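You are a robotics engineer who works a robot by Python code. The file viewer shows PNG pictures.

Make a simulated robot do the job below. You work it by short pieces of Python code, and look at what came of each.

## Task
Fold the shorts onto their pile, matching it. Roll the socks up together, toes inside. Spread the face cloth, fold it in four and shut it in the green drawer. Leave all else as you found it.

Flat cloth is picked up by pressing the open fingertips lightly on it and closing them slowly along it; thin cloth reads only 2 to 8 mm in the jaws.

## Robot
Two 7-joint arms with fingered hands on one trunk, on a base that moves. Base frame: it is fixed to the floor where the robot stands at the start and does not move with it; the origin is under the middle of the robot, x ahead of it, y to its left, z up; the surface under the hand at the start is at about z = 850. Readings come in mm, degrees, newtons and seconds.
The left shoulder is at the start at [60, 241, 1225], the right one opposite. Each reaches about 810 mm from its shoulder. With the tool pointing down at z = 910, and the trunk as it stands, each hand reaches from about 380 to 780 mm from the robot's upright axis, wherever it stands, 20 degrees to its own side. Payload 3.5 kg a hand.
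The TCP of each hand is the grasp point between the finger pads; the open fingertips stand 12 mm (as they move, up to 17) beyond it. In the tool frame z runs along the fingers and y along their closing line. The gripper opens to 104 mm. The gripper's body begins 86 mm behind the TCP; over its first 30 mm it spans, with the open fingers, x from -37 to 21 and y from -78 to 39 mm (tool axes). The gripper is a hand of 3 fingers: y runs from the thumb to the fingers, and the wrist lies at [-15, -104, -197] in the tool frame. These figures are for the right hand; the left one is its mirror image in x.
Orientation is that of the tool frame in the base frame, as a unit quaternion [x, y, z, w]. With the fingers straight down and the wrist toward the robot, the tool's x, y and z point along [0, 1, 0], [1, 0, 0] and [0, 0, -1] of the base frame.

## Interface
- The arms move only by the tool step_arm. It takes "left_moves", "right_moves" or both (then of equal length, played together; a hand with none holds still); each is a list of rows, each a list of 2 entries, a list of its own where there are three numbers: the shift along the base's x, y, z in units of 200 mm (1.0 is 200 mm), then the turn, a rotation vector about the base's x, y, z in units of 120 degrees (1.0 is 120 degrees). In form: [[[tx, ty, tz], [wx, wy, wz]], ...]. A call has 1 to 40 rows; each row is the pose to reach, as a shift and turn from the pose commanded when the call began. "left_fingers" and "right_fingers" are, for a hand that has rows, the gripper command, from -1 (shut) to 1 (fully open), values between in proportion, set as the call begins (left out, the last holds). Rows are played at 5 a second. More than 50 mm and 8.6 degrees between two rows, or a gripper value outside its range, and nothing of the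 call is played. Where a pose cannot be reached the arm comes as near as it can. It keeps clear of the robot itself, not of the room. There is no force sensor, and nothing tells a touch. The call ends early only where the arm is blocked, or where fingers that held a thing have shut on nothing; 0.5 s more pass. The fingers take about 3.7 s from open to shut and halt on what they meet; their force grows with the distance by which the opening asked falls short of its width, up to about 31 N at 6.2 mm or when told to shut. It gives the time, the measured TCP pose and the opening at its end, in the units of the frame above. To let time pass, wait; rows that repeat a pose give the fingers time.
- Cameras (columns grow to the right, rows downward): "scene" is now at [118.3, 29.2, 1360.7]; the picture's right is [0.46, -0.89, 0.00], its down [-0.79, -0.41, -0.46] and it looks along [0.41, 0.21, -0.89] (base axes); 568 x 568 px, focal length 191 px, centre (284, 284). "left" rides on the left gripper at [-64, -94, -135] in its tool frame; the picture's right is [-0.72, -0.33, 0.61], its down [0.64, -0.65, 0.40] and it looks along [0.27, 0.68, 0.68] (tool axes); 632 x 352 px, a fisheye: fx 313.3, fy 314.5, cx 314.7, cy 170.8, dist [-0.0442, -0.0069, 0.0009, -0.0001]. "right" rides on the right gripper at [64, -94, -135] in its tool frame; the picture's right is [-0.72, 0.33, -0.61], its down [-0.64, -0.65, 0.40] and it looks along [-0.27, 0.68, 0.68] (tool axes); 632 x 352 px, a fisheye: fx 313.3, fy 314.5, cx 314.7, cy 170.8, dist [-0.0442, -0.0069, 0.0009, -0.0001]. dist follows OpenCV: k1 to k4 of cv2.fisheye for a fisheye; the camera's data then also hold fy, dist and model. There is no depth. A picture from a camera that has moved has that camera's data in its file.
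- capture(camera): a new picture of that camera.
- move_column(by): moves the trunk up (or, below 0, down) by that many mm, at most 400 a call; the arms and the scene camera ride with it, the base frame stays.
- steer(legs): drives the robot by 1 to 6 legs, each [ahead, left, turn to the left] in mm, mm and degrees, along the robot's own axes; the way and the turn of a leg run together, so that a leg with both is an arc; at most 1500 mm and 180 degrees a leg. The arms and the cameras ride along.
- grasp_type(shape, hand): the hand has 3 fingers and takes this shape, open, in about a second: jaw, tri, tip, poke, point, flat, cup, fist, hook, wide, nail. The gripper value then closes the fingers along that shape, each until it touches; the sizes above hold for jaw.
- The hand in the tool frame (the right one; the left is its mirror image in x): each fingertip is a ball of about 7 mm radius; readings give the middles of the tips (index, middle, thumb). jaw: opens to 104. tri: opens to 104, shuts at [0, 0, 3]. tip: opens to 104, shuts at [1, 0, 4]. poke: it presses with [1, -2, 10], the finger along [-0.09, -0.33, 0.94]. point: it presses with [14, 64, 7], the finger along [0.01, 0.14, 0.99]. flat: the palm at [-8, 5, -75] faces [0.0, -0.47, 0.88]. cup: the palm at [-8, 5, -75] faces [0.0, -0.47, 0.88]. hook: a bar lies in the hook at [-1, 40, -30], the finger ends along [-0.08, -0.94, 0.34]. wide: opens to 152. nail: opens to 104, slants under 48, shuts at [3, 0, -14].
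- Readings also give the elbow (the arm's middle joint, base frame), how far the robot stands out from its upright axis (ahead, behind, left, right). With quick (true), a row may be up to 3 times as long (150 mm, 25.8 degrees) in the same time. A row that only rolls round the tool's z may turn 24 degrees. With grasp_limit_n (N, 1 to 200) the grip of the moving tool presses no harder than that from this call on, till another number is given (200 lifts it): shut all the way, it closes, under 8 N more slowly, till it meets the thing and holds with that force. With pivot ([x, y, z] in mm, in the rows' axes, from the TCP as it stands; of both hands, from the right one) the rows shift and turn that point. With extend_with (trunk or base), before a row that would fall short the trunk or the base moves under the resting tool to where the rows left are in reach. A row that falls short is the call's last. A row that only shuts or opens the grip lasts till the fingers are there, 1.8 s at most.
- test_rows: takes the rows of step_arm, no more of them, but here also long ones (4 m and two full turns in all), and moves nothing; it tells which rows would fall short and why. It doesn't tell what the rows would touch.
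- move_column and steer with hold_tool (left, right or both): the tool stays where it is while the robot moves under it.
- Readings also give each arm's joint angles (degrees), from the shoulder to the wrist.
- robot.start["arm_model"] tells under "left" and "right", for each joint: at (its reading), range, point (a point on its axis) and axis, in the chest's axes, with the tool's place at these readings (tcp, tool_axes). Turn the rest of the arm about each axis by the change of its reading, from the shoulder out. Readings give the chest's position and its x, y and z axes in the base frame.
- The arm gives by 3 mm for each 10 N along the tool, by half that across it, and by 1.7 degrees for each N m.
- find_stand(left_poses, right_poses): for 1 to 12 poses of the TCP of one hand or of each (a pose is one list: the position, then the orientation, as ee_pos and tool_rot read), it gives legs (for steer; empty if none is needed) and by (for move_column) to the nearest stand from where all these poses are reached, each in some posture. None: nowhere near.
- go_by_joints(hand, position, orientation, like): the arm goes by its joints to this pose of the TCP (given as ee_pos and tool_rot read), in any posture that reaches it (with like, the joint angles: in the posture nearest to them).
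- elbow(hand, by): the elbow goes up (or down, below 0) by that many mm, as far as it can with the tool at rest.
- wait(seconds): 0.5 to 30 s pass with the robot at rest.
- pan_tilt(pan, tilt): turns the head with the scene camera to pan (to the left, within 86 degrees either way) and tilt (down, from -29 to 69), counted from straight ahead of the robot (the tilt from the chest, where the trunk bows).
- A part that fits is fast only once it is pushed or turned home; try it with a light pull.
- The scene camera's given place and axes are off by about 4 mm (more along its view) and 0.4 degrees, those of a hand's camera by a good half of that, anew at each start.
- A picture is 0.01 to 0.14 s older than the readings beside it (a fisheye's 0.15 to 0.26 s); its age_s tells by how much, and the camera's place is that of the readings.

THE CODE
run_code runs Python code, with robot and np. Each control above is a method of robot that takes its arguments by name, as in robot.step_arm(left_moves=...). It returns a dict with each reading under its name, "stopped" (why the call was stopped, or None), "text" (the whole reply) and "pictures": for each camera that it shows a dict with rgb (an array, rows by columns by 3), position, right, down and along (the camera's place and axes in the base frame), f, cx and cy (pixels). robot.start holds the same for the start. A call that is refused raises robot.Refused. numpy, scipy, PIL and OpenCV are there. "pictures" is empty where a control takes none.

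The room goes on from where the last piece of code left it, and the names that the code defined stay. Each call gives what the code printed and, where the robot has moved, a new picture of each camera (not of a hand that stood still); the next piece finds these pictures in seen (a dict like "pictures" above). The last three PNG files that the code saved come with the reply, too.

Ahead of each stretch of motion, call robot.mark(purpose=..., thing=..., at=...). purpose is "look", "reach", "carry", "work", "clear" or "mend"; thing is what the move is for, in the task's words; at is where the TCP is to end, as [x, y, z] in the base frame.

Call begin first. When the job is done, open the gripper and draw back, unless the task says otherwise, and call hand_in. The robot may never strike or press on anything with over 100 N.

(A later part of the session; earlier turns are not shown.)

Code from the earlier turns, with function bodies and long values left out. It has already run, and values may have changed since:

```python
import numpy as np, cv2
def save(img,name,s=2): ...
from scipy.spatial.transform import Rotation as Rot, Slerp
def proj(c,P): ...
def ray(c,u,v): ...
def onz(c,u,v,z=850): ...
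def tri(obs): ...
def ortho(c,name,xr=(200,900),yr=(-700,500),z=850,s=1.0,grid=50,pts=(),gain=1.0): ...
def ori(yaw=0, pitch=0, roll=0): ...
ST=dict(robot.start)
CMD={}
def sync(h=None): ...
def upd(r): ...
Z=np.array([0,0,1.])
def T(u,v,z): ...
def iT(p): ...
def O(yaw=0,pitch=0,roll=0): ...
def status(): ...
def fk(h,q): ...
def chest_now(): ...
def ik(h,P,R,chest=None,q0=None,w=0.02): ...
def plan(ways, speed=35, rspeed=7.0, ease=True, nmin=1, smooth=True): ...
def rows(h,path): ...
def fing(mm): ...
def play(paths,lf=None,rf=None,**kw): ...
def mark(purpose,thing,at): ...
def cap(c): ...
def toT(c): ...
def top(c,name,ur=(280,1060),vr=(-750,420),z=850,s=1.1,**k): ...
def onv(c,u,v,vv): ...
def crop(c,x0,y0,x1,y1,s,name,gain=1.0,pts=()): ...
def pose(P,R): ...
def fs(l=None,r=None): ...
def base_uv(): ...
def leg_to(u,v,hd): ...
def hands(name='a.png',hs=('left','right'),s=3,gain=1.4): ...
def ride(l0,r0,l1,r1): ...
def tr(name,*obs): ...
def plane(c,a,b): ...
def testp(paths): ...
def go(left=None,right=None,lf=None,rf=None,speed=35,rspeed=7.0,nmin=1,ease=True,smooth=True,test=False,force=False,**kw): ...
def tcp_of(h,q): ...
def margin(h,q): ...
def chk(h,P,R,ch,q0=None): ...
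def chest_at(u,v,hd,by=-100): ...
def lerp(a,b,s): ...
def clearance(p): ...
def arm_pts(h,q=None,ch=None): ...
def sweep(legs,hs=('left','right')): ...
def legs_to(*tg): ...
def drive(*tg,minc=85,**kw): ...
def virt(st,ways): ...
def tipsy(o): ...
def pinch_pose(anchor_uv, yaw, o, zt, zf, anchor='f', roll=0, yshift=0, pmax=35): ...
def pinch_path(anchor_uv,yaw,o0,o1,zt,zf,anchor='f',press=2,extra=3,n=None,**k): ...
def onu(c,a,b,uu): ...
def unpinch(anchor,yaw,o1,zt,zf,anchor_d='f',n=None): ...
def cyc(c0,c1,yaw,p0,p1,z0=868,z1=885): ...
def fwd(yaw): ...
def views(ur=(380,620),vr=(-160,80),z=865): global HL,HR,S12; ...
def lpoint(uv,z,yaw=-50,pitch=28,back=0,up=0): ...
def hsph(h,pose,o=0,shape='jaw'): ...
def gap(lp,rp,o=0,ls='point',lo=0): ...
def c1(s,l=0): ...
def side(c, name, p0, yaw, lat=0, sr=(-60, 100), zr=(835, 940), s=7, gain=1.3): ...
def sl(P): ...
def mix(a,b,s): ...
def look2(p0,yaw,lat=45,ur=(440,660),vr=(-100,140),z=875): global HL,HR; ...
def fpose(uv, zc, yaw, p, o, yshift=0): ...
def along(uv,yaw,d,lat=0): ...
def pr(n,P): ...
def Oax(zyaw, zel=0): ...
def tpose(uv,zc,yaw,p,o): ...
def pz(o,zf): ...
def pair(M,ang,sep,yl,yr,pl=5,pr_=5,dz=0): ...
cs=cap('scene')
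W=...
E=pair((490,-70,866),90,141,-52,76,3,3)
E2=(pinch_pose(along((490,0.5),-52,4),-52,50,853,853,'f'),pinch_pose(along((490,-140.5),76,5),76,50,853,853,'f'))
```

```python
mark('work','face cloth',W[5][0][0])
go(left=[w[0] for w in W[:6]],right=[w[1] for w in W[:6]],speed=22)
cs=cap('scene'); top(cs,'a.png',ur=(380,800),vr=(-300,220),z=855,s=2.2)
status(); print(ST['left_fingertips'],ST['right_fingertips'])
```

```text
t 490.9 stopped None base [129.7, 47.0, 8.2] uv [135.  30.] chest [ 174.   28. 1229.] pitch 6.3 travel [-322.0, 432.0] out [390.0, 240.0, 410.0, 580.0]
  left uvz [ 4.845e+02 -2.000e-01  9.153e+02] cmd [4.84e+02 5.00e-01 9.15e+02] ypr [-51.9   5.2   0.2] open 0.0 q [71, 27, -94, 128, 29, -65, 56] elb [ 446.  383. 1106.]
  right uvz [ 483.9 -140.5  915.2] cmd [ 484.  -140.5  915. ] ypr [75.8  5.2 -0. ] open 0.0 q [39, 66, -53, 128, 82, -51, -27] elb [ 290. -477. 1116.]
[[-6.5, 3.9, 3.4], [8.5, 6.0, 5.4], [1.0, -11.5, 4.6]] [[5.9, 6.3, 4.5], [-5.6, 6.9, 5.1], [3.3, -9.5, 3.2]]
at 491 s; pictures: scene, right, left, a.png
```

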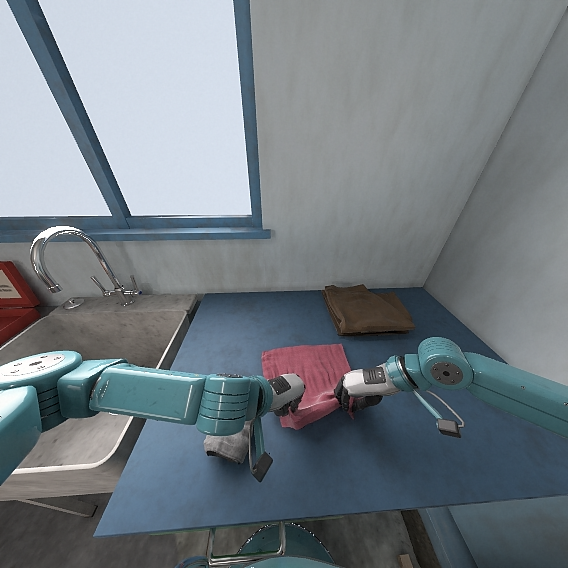

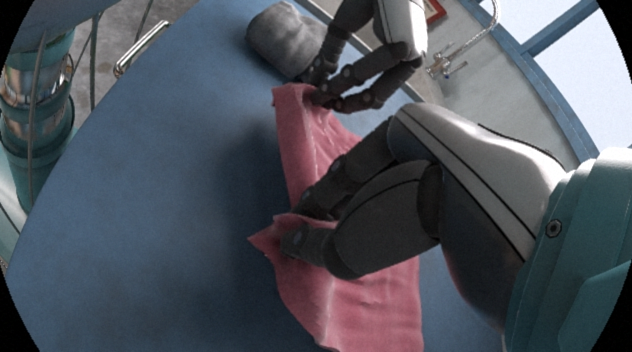

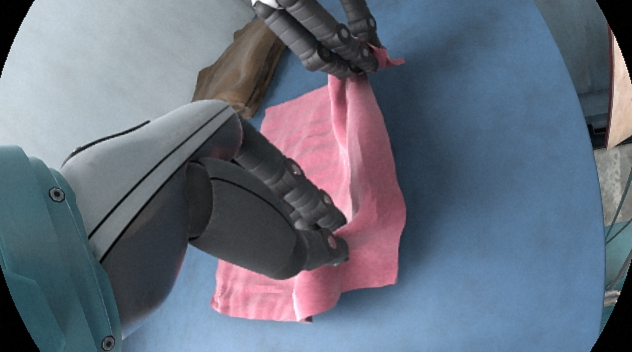

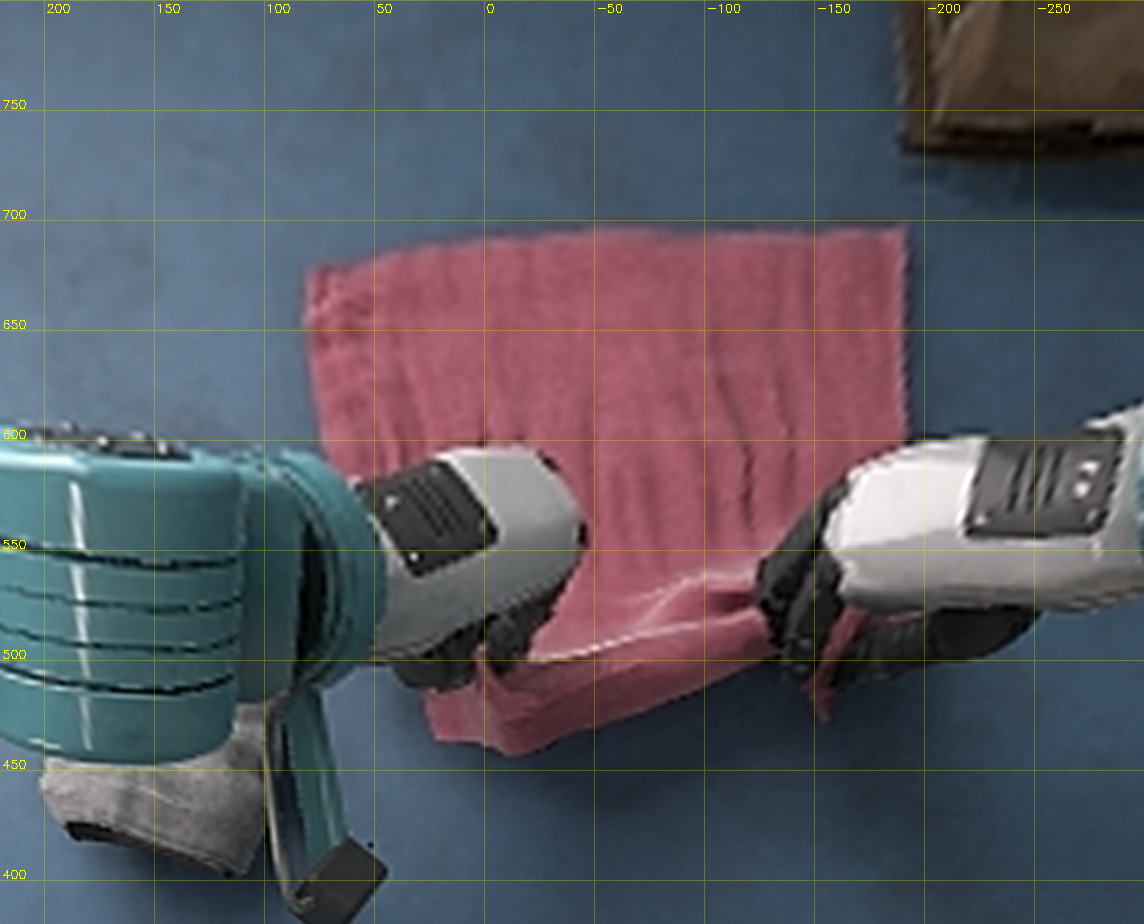

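```python
E1=pair((478,-70,888),90,143,-55,76,4,4); E=pair((477,-70,865.5),90,145,-56,76,3,3)
al=along((477,2.5),-56,4); ar=along((477,-142.5),76,5)
pl_=unpinch(al,-56,54,853,852.5); pr2=unpinch(ar,76,54,853,852.5)
go(left=[E1[0],E[0],pl_[-1]],right=[E1[1],E[1],pr2[-1]],speed=22,test=True)
mark('work','face cloth',E[0][0])
go(left=[E1[0],E[0]],right=[E1[1],E[1]],speed=[14,8])
cl,cr=cap('left'),cap('right')
cs=cap('scene'); top(cs,'a.png',ur=(380,800),vr=(-300,220),z=855,s=2.2)
status(); print(ST['left_fingertips'],ST['right_fingertips'])
```

```text
5 rows; every row is in reach
t 492.7 stopped None base [129.7, 47.0, 8.2] uv [135.  30.] chest [ 174.   28. 1228.] pitch 6.3 travel [-322.0, 432.0] out [390.0, 240.0, 410.0, 570.0]
  left uvz [477.2   1.  866.9] cmd [477.    2.5 865.5] ypr [-56.    3.2   0. ] open 0.0 q [68, 27, -98, 122, 27, -58, 52] elb [ 440.  383. 1091.]
  right uvz [ 476.4 -141.6  867.1] cmd [ 477.  -142.5  865.5] ypr [76.3  3.4  0.3] open 0.0 q [35, 63, -56, 125, 76, -48, -29] elb [ 287. -470. 1097.]
[[-6.3, 4.3, 3.8], [8.5, 6.0, 5.4], [1.2, -11.7, 4.0]] [[5.9, 6.3, 4.5], [-5.6, 6.9, 5.1], [3.3, -9.5, 3.2]]
at 493 s; pictures: scene, right, left, a.png
```

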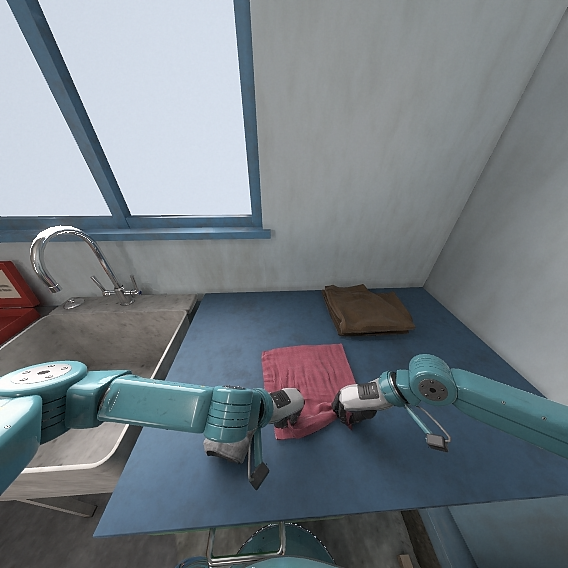

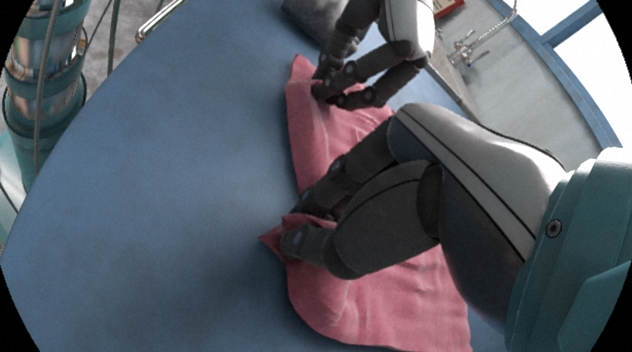

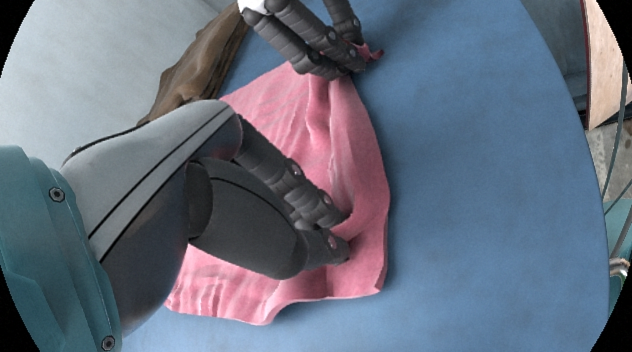

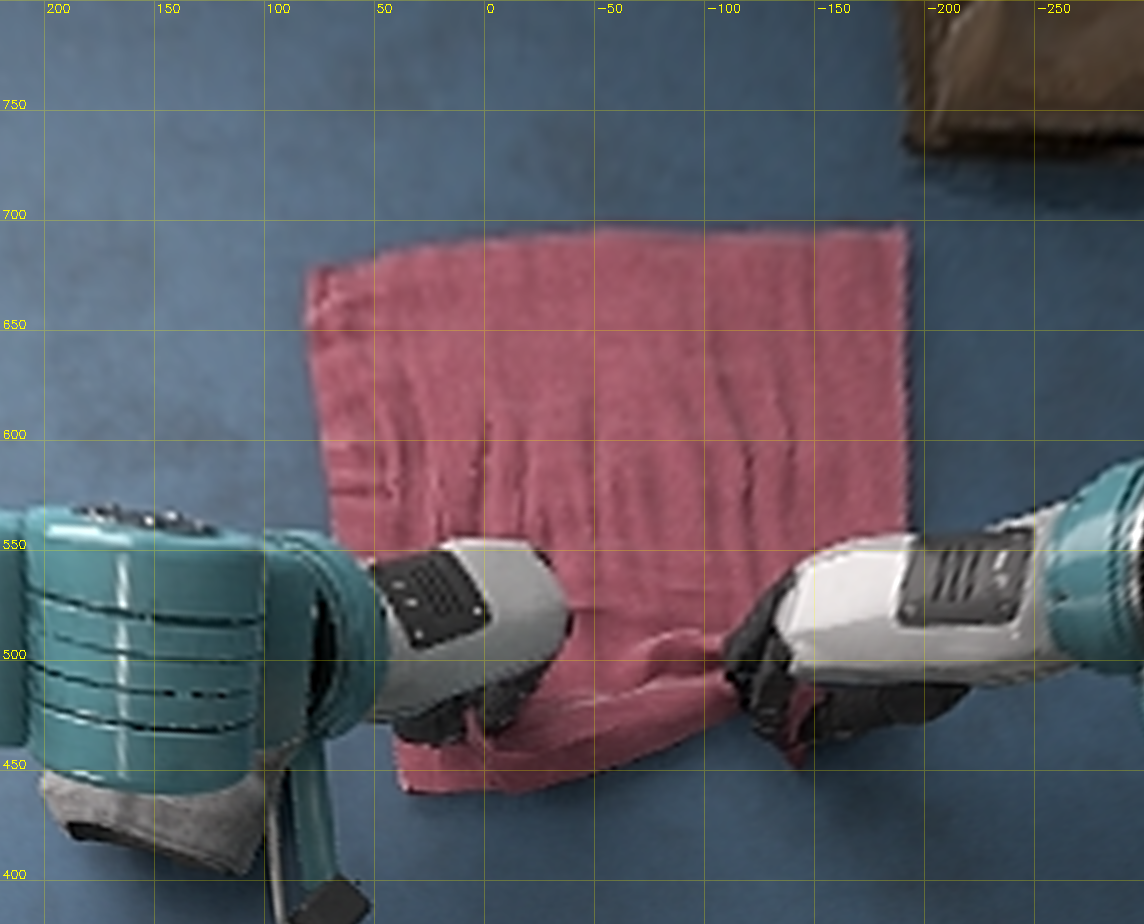

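```python
n=10
def unp(a,yaw,o1,zt,zf,n):
    k=int(np.ceil(o1/5.6)); return [pinch_pose(a,yaw,o1*min(1,(i+1)/k),zt,zf,'f',pmax=6) for i in range(n+2)]
pl_=unp(al,-56,44,852.8,854,n); pr2=unp(ar,76,54,852.8,854,n)
print(testp({'left':pl_,'right':pr2}).split('\n')[0])
mark('work','face cloth',pl_[-1][0])
r=play({'left':pl_,'right':pr2},lf=44,rf=54)
cl,cr=cap('left'),cap('right')
cs=cap('scene'); top(cs,'a.png',ur=(380,800),vr=(-300,220),z=855,s=2.2)
status(); print(ST['left_fingertips'],ST['right_fingertips'])
```

```text
every row is in reach
t 495.5 stopped None base [129.7, 47.0, 8.2] uv [135.  30.] chest [ 174.   29. 1228.] pitch 6.3 travel [-322.0, 432.0] out [380.0, 240.0, 440.0, 580.0]
  left uvz [463.3  22.5 864.9] cmd [463.2  22.9 863.9] ypr [-56.    2.5  -0.1] open 17.6 q [68, 31, -99, 127, 26, -59, 52] elb [ 429.  402. 1090.]
  right uvz [ 469.8 -170.3  864.2] cmd [ 470.1 -170.3  863.9] ypr [76.3  2.1  0.2] open 21.1 q [34, 68, -55, 125, 80, -46, -34] elb [ 273. -484. 1115.]
[[-5.3, 16.6, 3.7], [11.5, 16.1, 4.4], [-0.4, -12.2, 2.0]] [[6.1, 13.8, 2.4], [-11.1, 16.6, 4.7], [-0.3, -16.8, 2.2]]
at 495 s; pictures: scene, right, left, a.png
```

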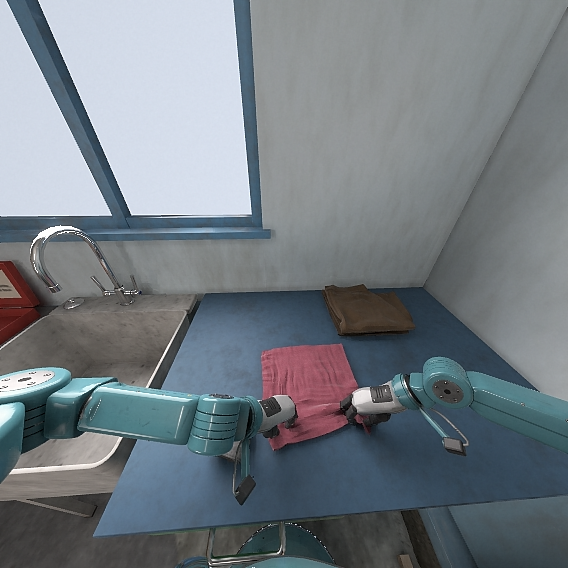

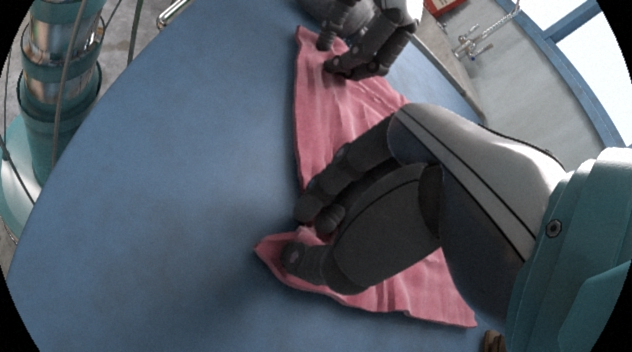

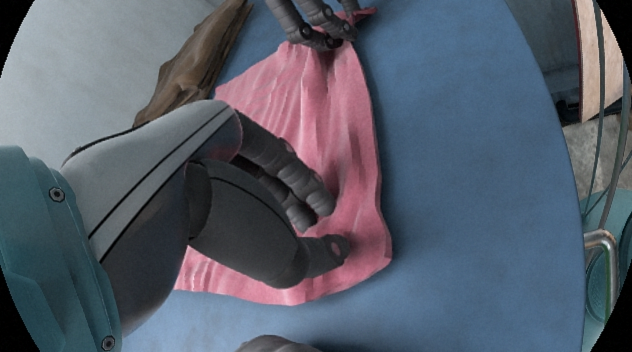

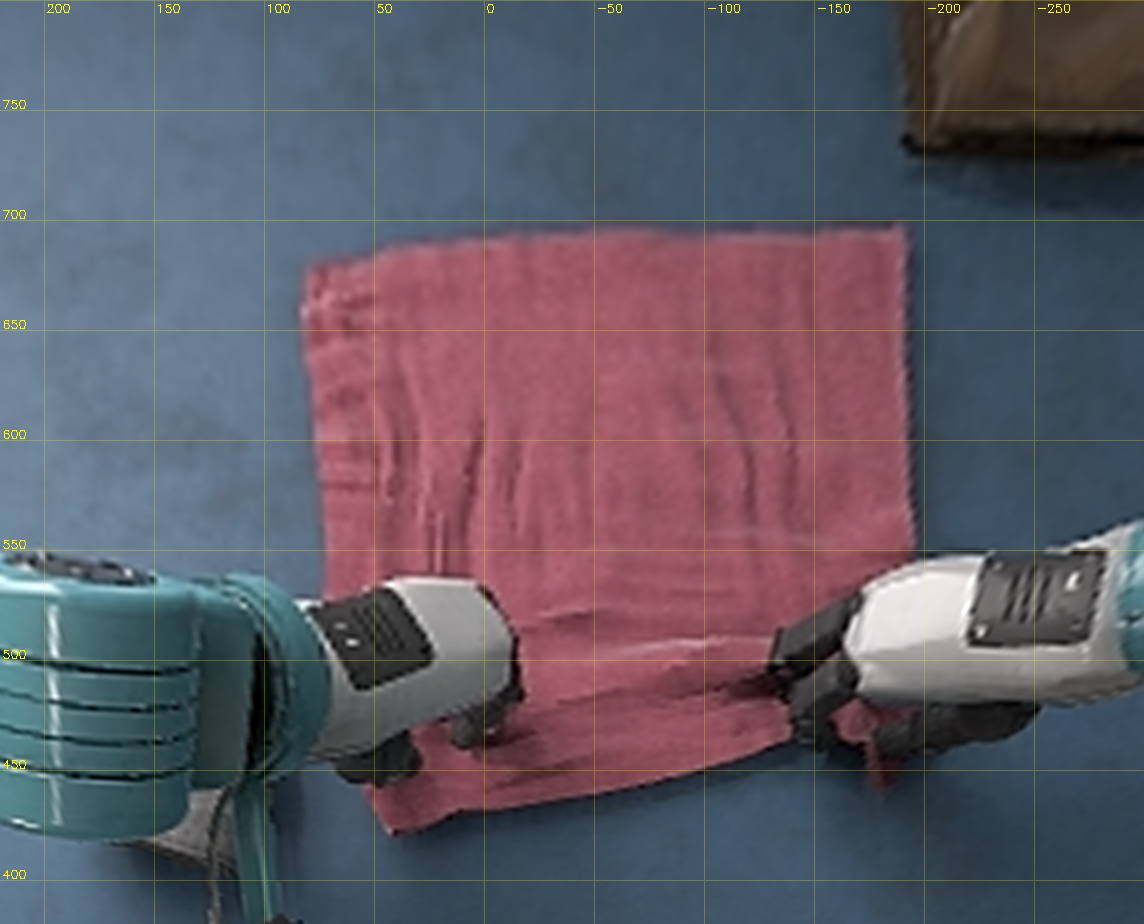

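```python
def tipw(h,i): return np.array(ST[h+'_ee_pos'])+Rot.from_quat(ST[h+'_tool_rot']).apply(ST[h+'_fingertips'][i])
tr=iT(tipw('right',2)); tl=iT(tipw('left',2)); print(tr,tl)
a1=tpose((tr[0]-3,tr[1]+1),859.6,76,12,22); a2=tpose((tr[0]-22,tr[1]+1),859.6,76,16,22)
b1=tpose((tl[0],tl[1]-1),859.8,-56,12,18); b2=tpose((tl[0],tl[1]-1),859.8,-56,16,18)
mark('work','face cloth',a2[0])
go(left=[b1,b2],right=[a1,a2],lf=18,rf=22,speed=[5,7],rspeed=5)
cs=cap('scene'); top(cs,'a.png',ur=(380,800),vr=(-300,220),z=855,s=2.2)
status(); print(ST['left_fingertips'],ST['right_fingertips'])
```

```text
[ 466.11938753 -186.58107924  861.3980175 ] [456.20641528  32.32777944 862.36313064]
t 497.2 stopped None base [129.7, 47.0, 8.2] uv [135.  30.] chest [ 174.   29. 1228.] pitch 6.3 travel [-322.0, 432.0] out [370.0, 240.0, 470.0, 600.0]
  left uvz [464.2  19.1 868.9] cmd [464.6  18.8 867.1] ypr [-56.   15.7   0.1] open 18.2 q [60, 38, -98, 130, 6, -49, 57] elb [ 395.  432. 1069.]
  right uvz [ 449.2 -170.2  869. ] cmd [ 448.2 -169.1  867.5] ypr [76.1 15.9  0.1] open 21.8 q [22, 76, -52, 124, 106, -29, -63] elb [ 240. -500. 1141.]
[[-5.7, 16.8, 4.3], [11.5, 16.1, 4.4], [0.5, -16.1, 2.7]] [[6.1, 18.3, 4.7], [-11.0, 17.6, 3.7], [0.2, -18.9, 2.6]]
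at 497 s; pictures: scene, right, left, a.png
```

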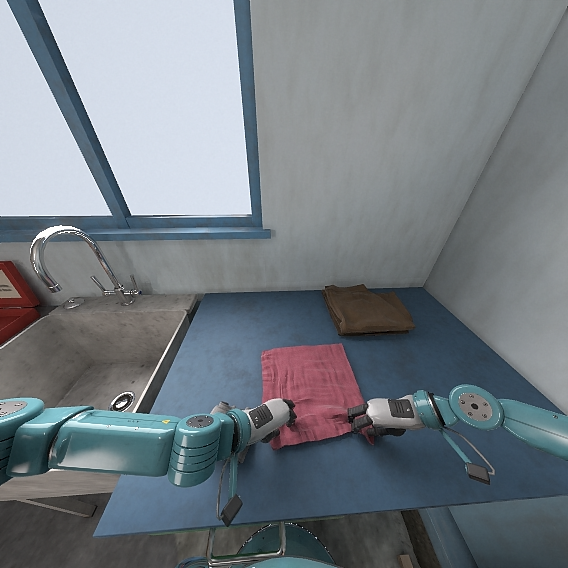

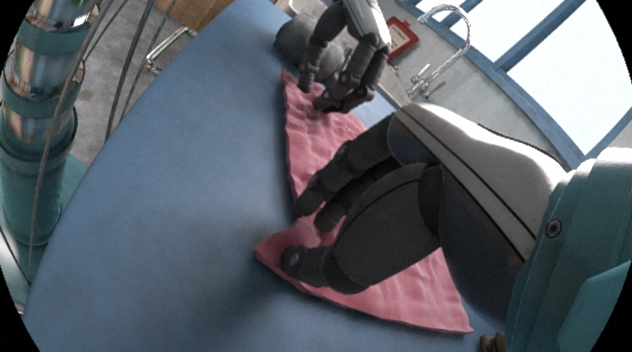

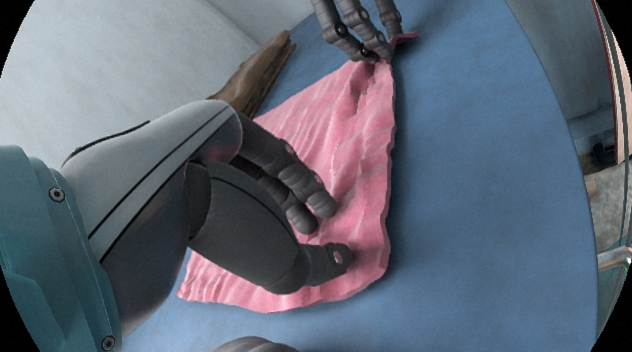

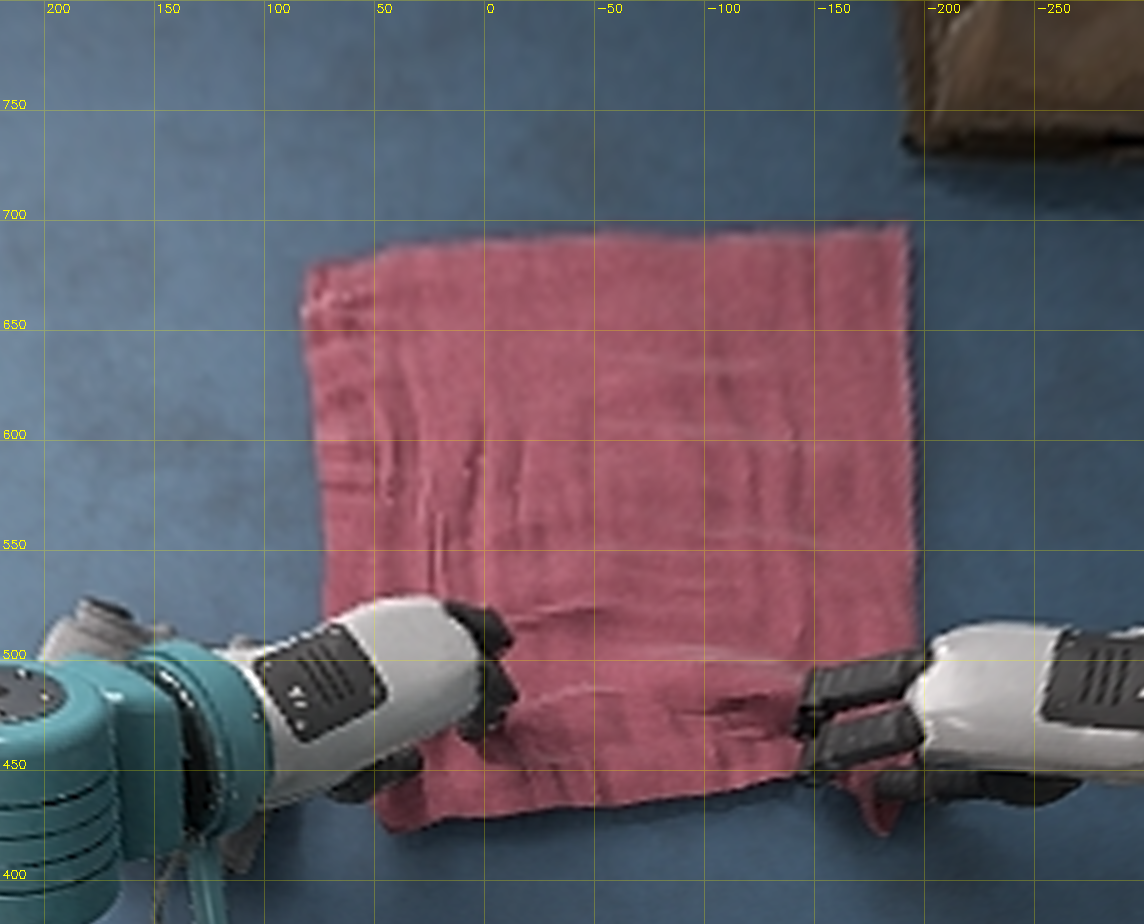

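```python
l1=(CMD['left'][0]+16*Z,O(-56,13)); r1=(CMD['right'][0]+16*Z,O(76,13))
l2=(T(505,40,935),O(-46,5)); r2=(T(495,-175,935),O(58,5))
mark('clear','face cloth',l2[0])
go(left=[l1,l2],right=[r1,r2],speed=[10,22],lf=46,rf=46)
cl,cr=cap('left'),cap('right')
cs=cap('scene'); top(cs,'a.png',ur=(380,800),vr=(-300,220),z=855,s=2.2)
status(); print(ST['left_fingertips'],ST['right_fingertips'])
```

```text
t 499.4 stopped None base [129.7, 47.0, 8.2] uv [135.  30.] chest [ 175.   28. 1228.] pitch 6.4 travel [-322.0, 432.0] out [430.0, 240.0, 450.0, 600.0]
  left uvz [504.9  39.6 934.3] cmd [505.  40. 935.] ypr [-46.3   5.1   0.1] open 46.7 q [74, 34, -91, 132, 33, -66, 57] elb [ 436.  418. 1122.]
  right uvz [ 495.  -175.7  934.8] cmd [ 495. -175.  935.] ypr [58.1  5.   0.3] open 45.8 q [38, 76, -50, 134, 72, -44, -5] elb [ 263. -499. 1152.]
[[-5.7, 30.5, 3.7], [11.5, 30.6, 3.8], [0.1, -30.6, 2.7]] [[5.8, 29.6, 4.0], [-10.8, 30.3, 4.6], [0.4, -30.5, 3.0]]
at 499 s; pictures: scene, right, left, a.png
```

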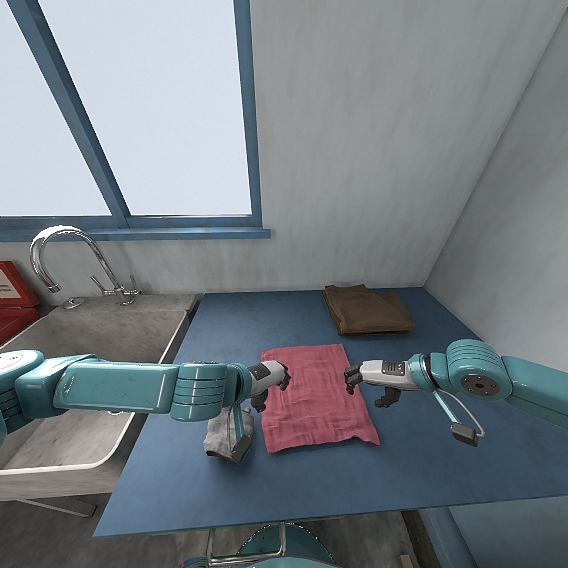

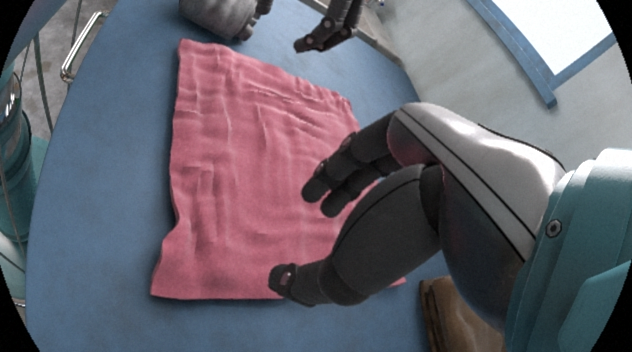

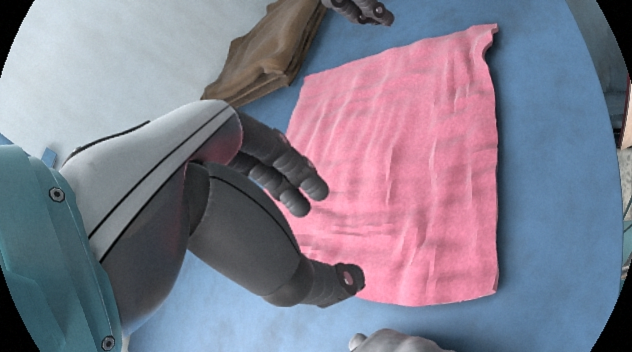

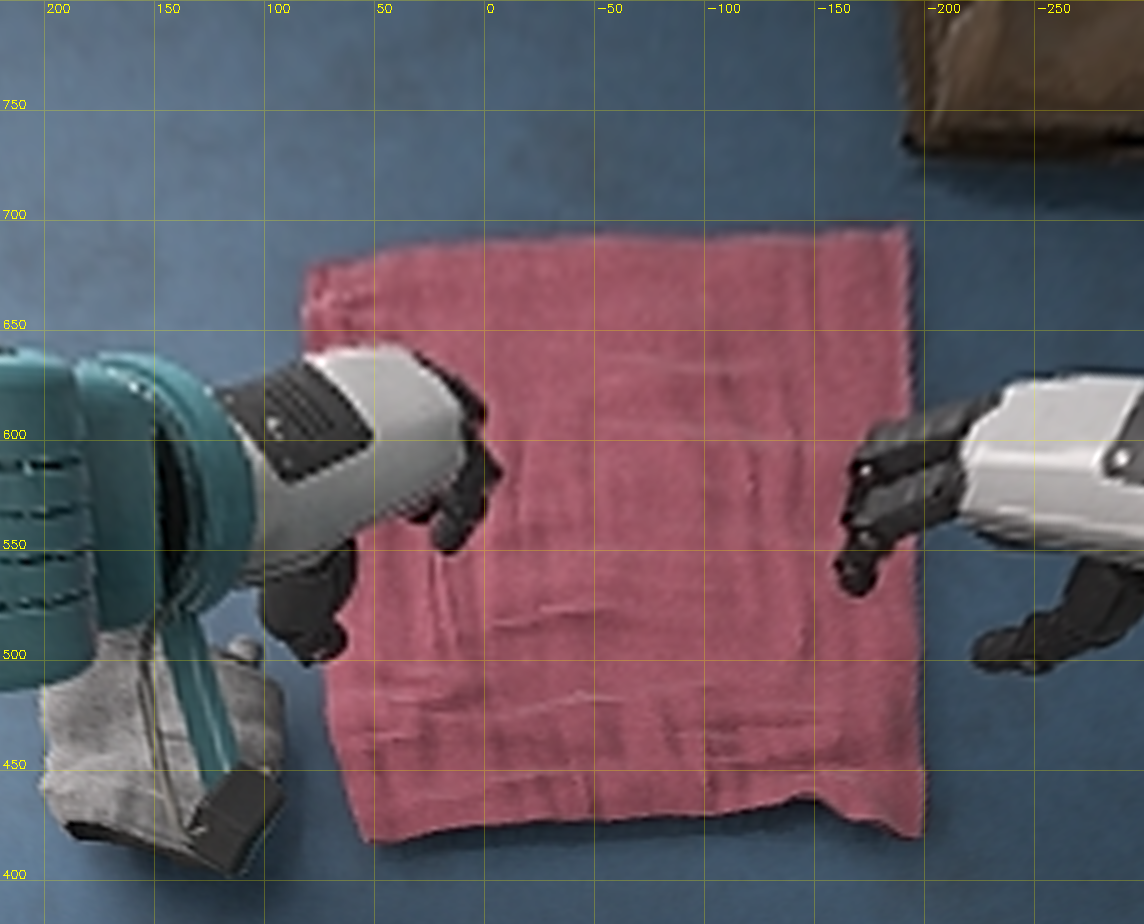

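```python
top(cl,'a.png',ur=(380,740),vr=(-240,120),z=854,s=2.6)
top(cr,'b.png',ur=(380,740),vr=(-240,120),z=854,s=2.6,gain=1.2)
for n,o in dict(A=[(cl,497,24),(cr,150,295),(cs,380.5,444.5)],D=[(cl,497,293),(cr,180,39),(cs,268,453)],B=[(cl,304,75),(cr,406,283),(cs,342.5,343.5)],C=[(cr,349,98),(cs,261.5,351.5)]).items():
    P,e=tri(o); print(n,iT(P).round(1),np.round(e,1),[iT(onz(c,x,y,854))[:2].round().tolist() for c,x,y in o])
```

```text
A [ 422.  -201.3  857.7] [1.9 2.3 3.9] [[424.0, -209.0], [425.0, -202.0], [420.0, -200.0]]
D [418.8  51.3 856.7] [2.  3.1 3.6] [[419.0, 49.0], [422.0, 55.0], [416.0, 54.0]]
B [ 689.6 -193.2  868. ] [3.4 2.8 4.4] [[718.0, -215.0], [713.0, -193.0], [695.0, -196.0]]
C [676.5  78.5 860.4] [4.5 4.5] [[693.0, 90.0], [676.0, 81.0]]
at 499 s; pictures: a.png, b.png
```

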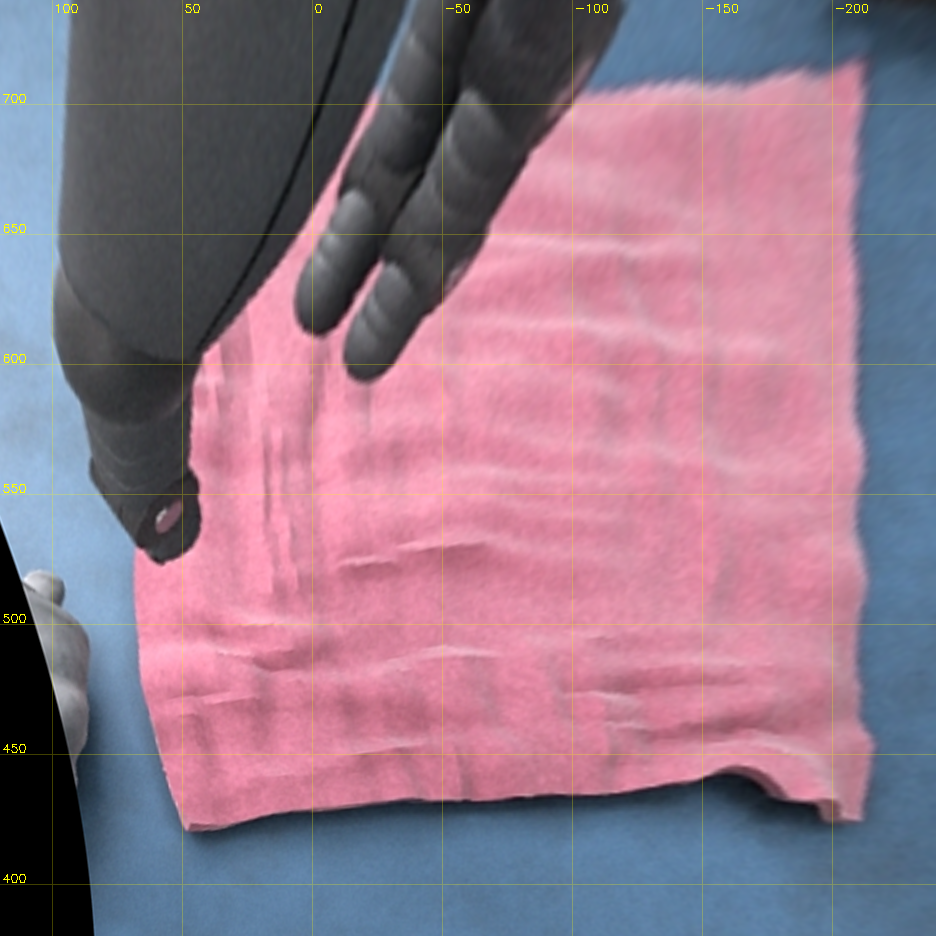

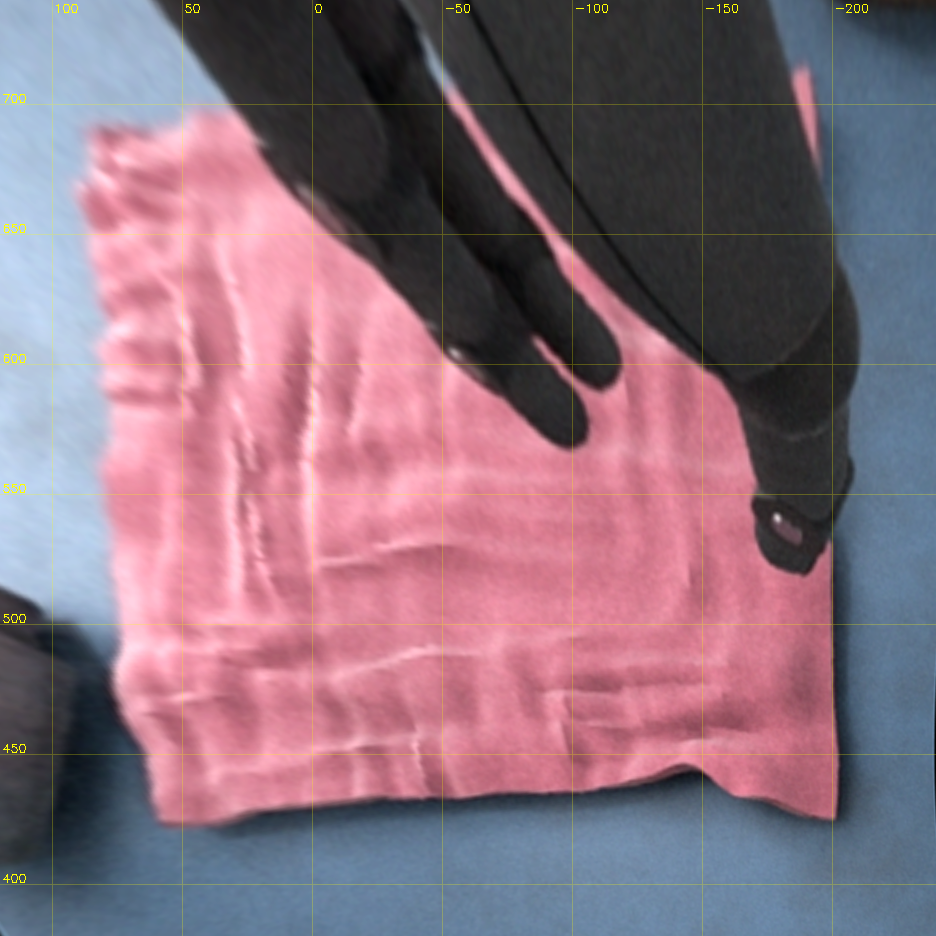

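```python
ya=2.5
ml=(551,47); mr=(559.5,-173)
def P0(m,o,zt,zf,dz=0):
    P,R=pinch_pose(m,ya,o,zt,zf,'m'); return P+dz*Z,R
def fold1(u,z,p=0,ex=1): return (T(u-4.3,47+ex,z),O(ya,p)),(T(u+4.3,-173-ex,z),O(ya,p))
LAY=[fold1(550,920),fold1(540,1000),fold1(545,975),fold1(590,945),fold1(640,905),fold1(675,872)]
print(gap(P0(ml,56,853,853),P0(mr,56,853,853),56,'jaw',56))
go(left=[P0(ml,56,853,853,22),P0(ml,56,853,853)]+[w[0] for w in LAY],right=[P0(mr,56,853,853,22),P0(mr,56,853,853)]+[w[1] for w in LAY],test=True)
```

```text
32.16798996182348
21 rows; every row is in reach
at 499 s; pictures: scene
```

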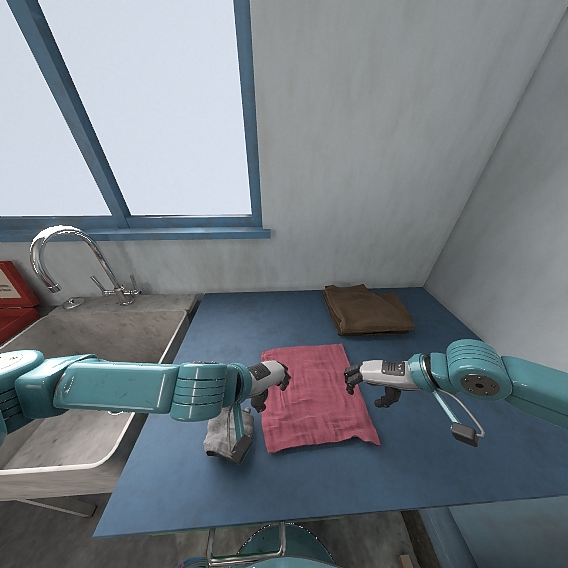

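```python
mark('reach','face cloth',P0(ml,56,853,853,20)[0])
go(left=[P0(ml,56,853,853,20)],right=[P0(mr,56,853,853,20)],lf=56,rf=56,speed=20)
cl,cr,cs=cap('left'),cap('right'),cap('scene')
top(cl,'a.png',ur=(380,740),vr=(-240,120),z=856,s=2.4)
top(cr,'b.png',ur=(380,740),vr=(-240,120),z=856,s=2.4,gain=1.2)
top(cs,'c.png',ur=(380,740),vr=(-240,120),z=856,s=2.4)
status()
```

```text
t 501.9 stopped None base [129.7, 47.0, 8.2] uv [135.  30.] chest [ 174.   28. 1228.] pitch 6.3 travel [-322.0, 432.0] out [490.0, 240.0, 360.0, 530.0]
  left uvz [551.2  46.3 882.4] cmd [551.4  47.  883.5] ypr [ 2.3  1.  -0.2] open 54.4 q [63, 18, -87, 115, 19, -99, 92] elb [ 440.  337. 1064.]
  right uvz [ 559.5 -173.6  883. ] cmd [ 559.9 -173.   883.5] ypr [2.4 0.9 0.3] open 54.4 q [31, 50, -48, 130, 20, -81, 59] elb [ 302. -427. 1041.]
at 502 s; pictures: scene, right, left, a.png, b.png, c.png
```

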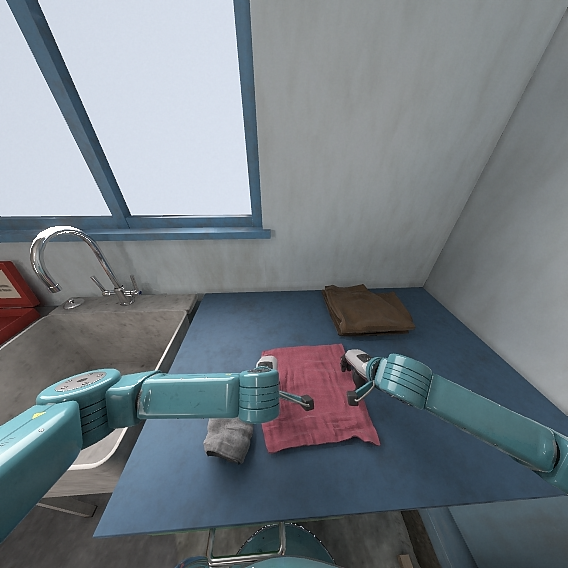

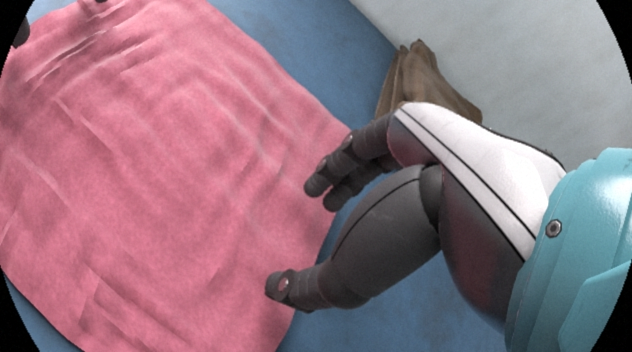

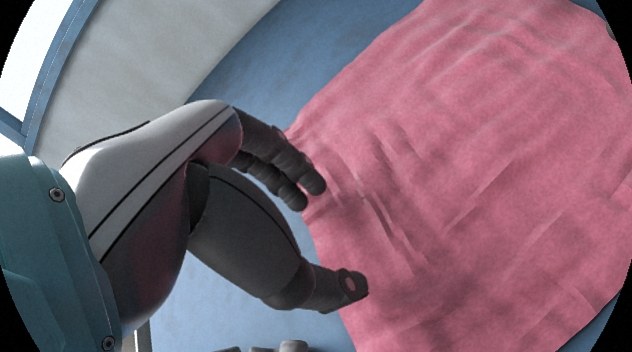

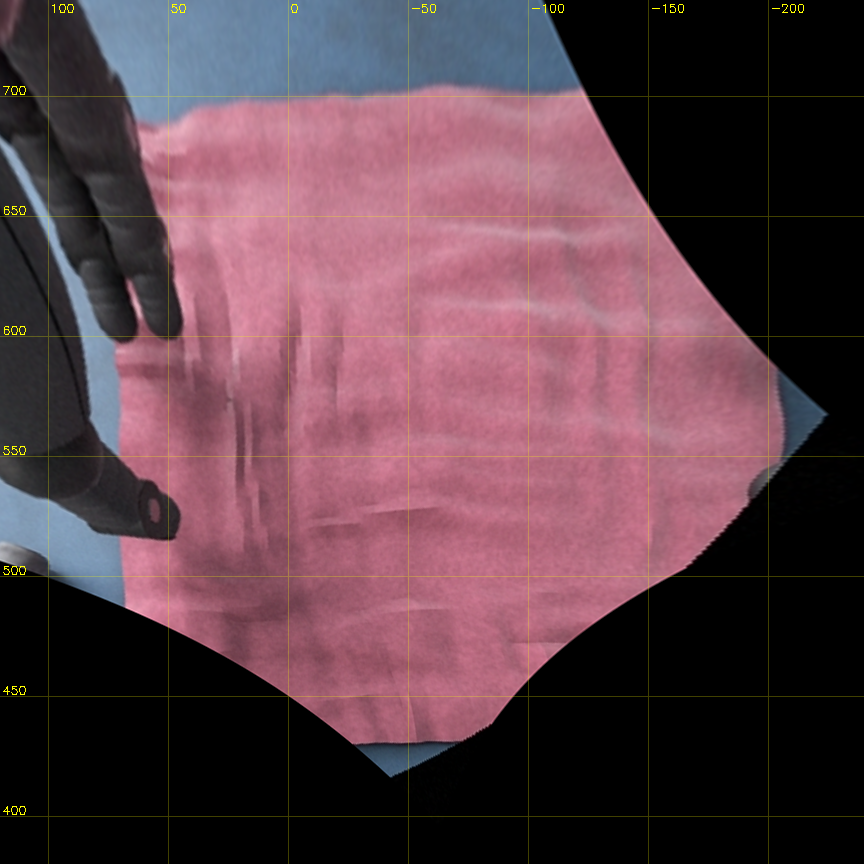

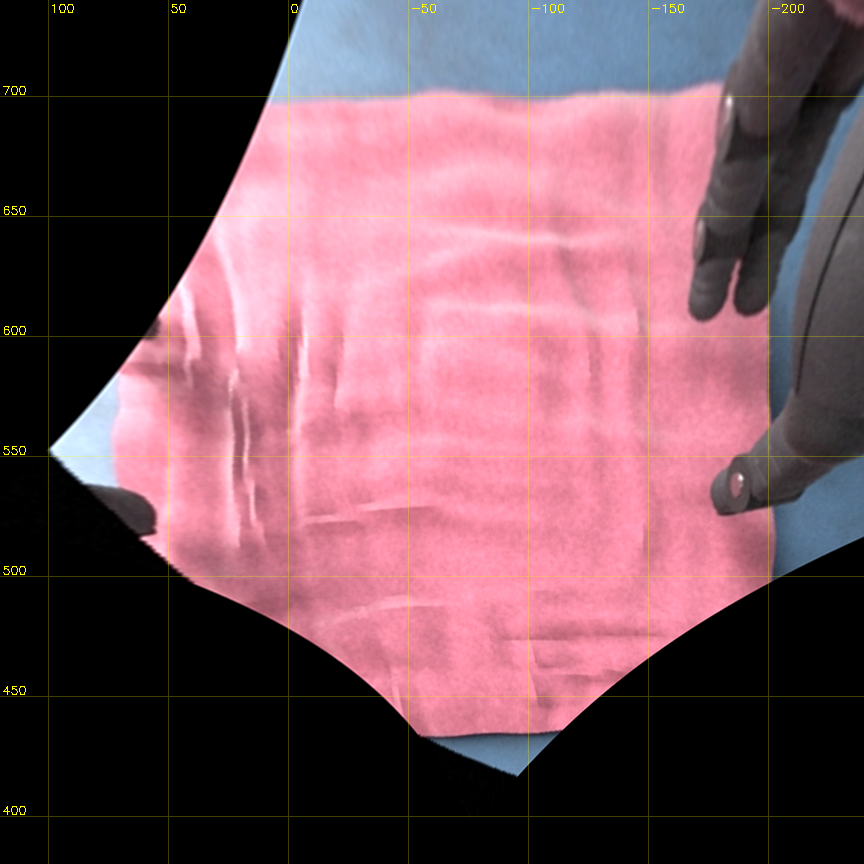

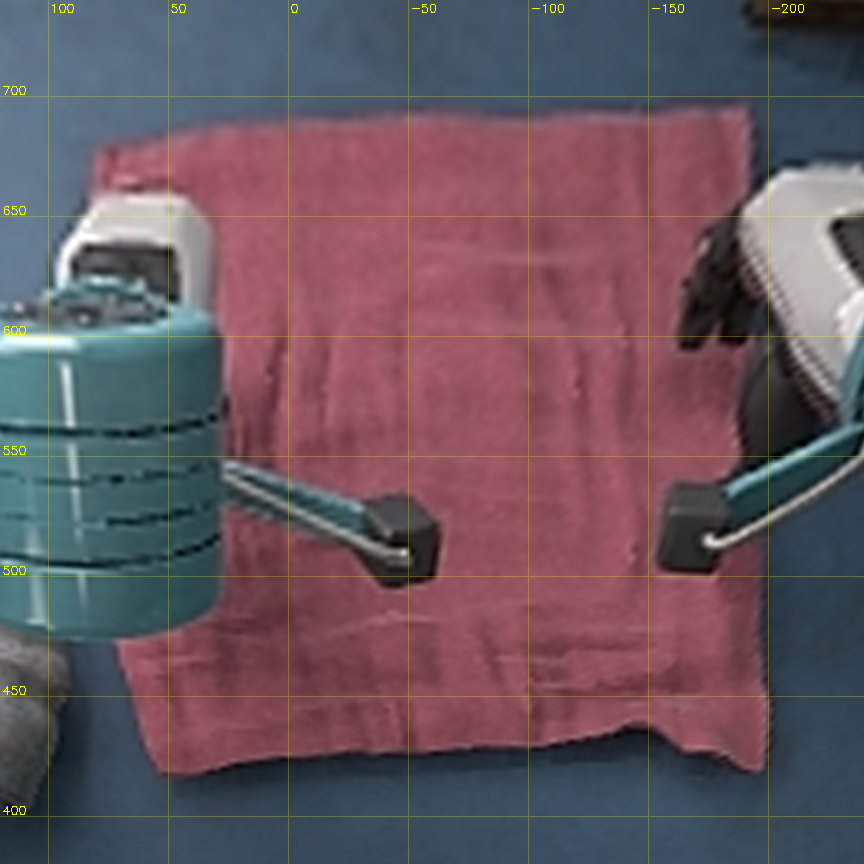

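```python
ml=(552.5,44); mr=(562,-174)
mark('reach','face cloth',P0(ml,56,853,853,-1.6)[0])
go(left=[P0(ml,56,853,853,5),P0(ml,56,853,853,-1.6)],right=[P0(mr,56,853,853,5),P0(mr,56,853,853,-1.6)],speed=[10,4])
print(iT(ST['left_ee_pos']),iT(ST['right_ee_pos']),ST['left_fingertips'],ST['right_fingertips'])
def pp(m,yaw,o0,zt,press,extra=3):
    n=int(np.ceil(o0/5.6)); return [(lambda PR:(PR[0]-press*Z,PR[1]))(pinch_pose(m,yaw,o0*(1-min(1,(i+1)/n)),zt,zt,'m',pmax=2)) for i in range(n+extra)]
r=play({'left':pp(ml,ya,56,853,1.6),'right':pp(mr,ya,56,853,1.6)},lf=0,rf=0)
cs=cap('scene'); top(cs,'c.png',ur=(380,740),vr=(-240,120),z=856,s=2.4)
status(); print(ST['left_fingertips'],ST['right_fingertips'])
```

```text
[553.3859006   42.53251715 864.2       ] [ 562.52028066 -174.61750726  864.2       ] [[-5.9, 34.9, 3.8], [11.4, 35.3, 4.7], [0.1, -36.1, 2.7]] [[5.8, 34.3, 4.2], [-11.1, 35.2, 3.7], [0.2, -36.7, 2.7]]
t 506.3 stopped None base [129.7, 47.0, 8.2] uv [135.  30.] chest [ 173.   29. 1228.] pitch 6.3 travel [-322.0, 432.0] out [470.0, 240.0, 360.0, 530.0]
  left uvz [552.9  42.6 864.6] cmd [552.9  44.  861.6] ypr [ 2.2  2.  -0.3] open 0.0 q [61, 18, -89, 113, 16, -96, 92] elb [ 434.  334. 1056.]
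  right uvz [ 562.1 -174.1  865. ] cmd [ 562.4 -174.   861.6] ypr [2.6 2.1 0.3] open 0.0 q [28, 49, -49, 128, 16, -77, 59] elb [ 295. -425. 1036.]
[[-5.7, 3.1, 4.4], [11.2, 0.2, 2.5], [-0.5, -13.0, 3.8]] [[6.4, 3.6, 4.8], [-7.6, 3.3, 4.2], [-0.1, -13.9, 3.9]]
at 507 s; pictures: scene, right, left, c.png
```

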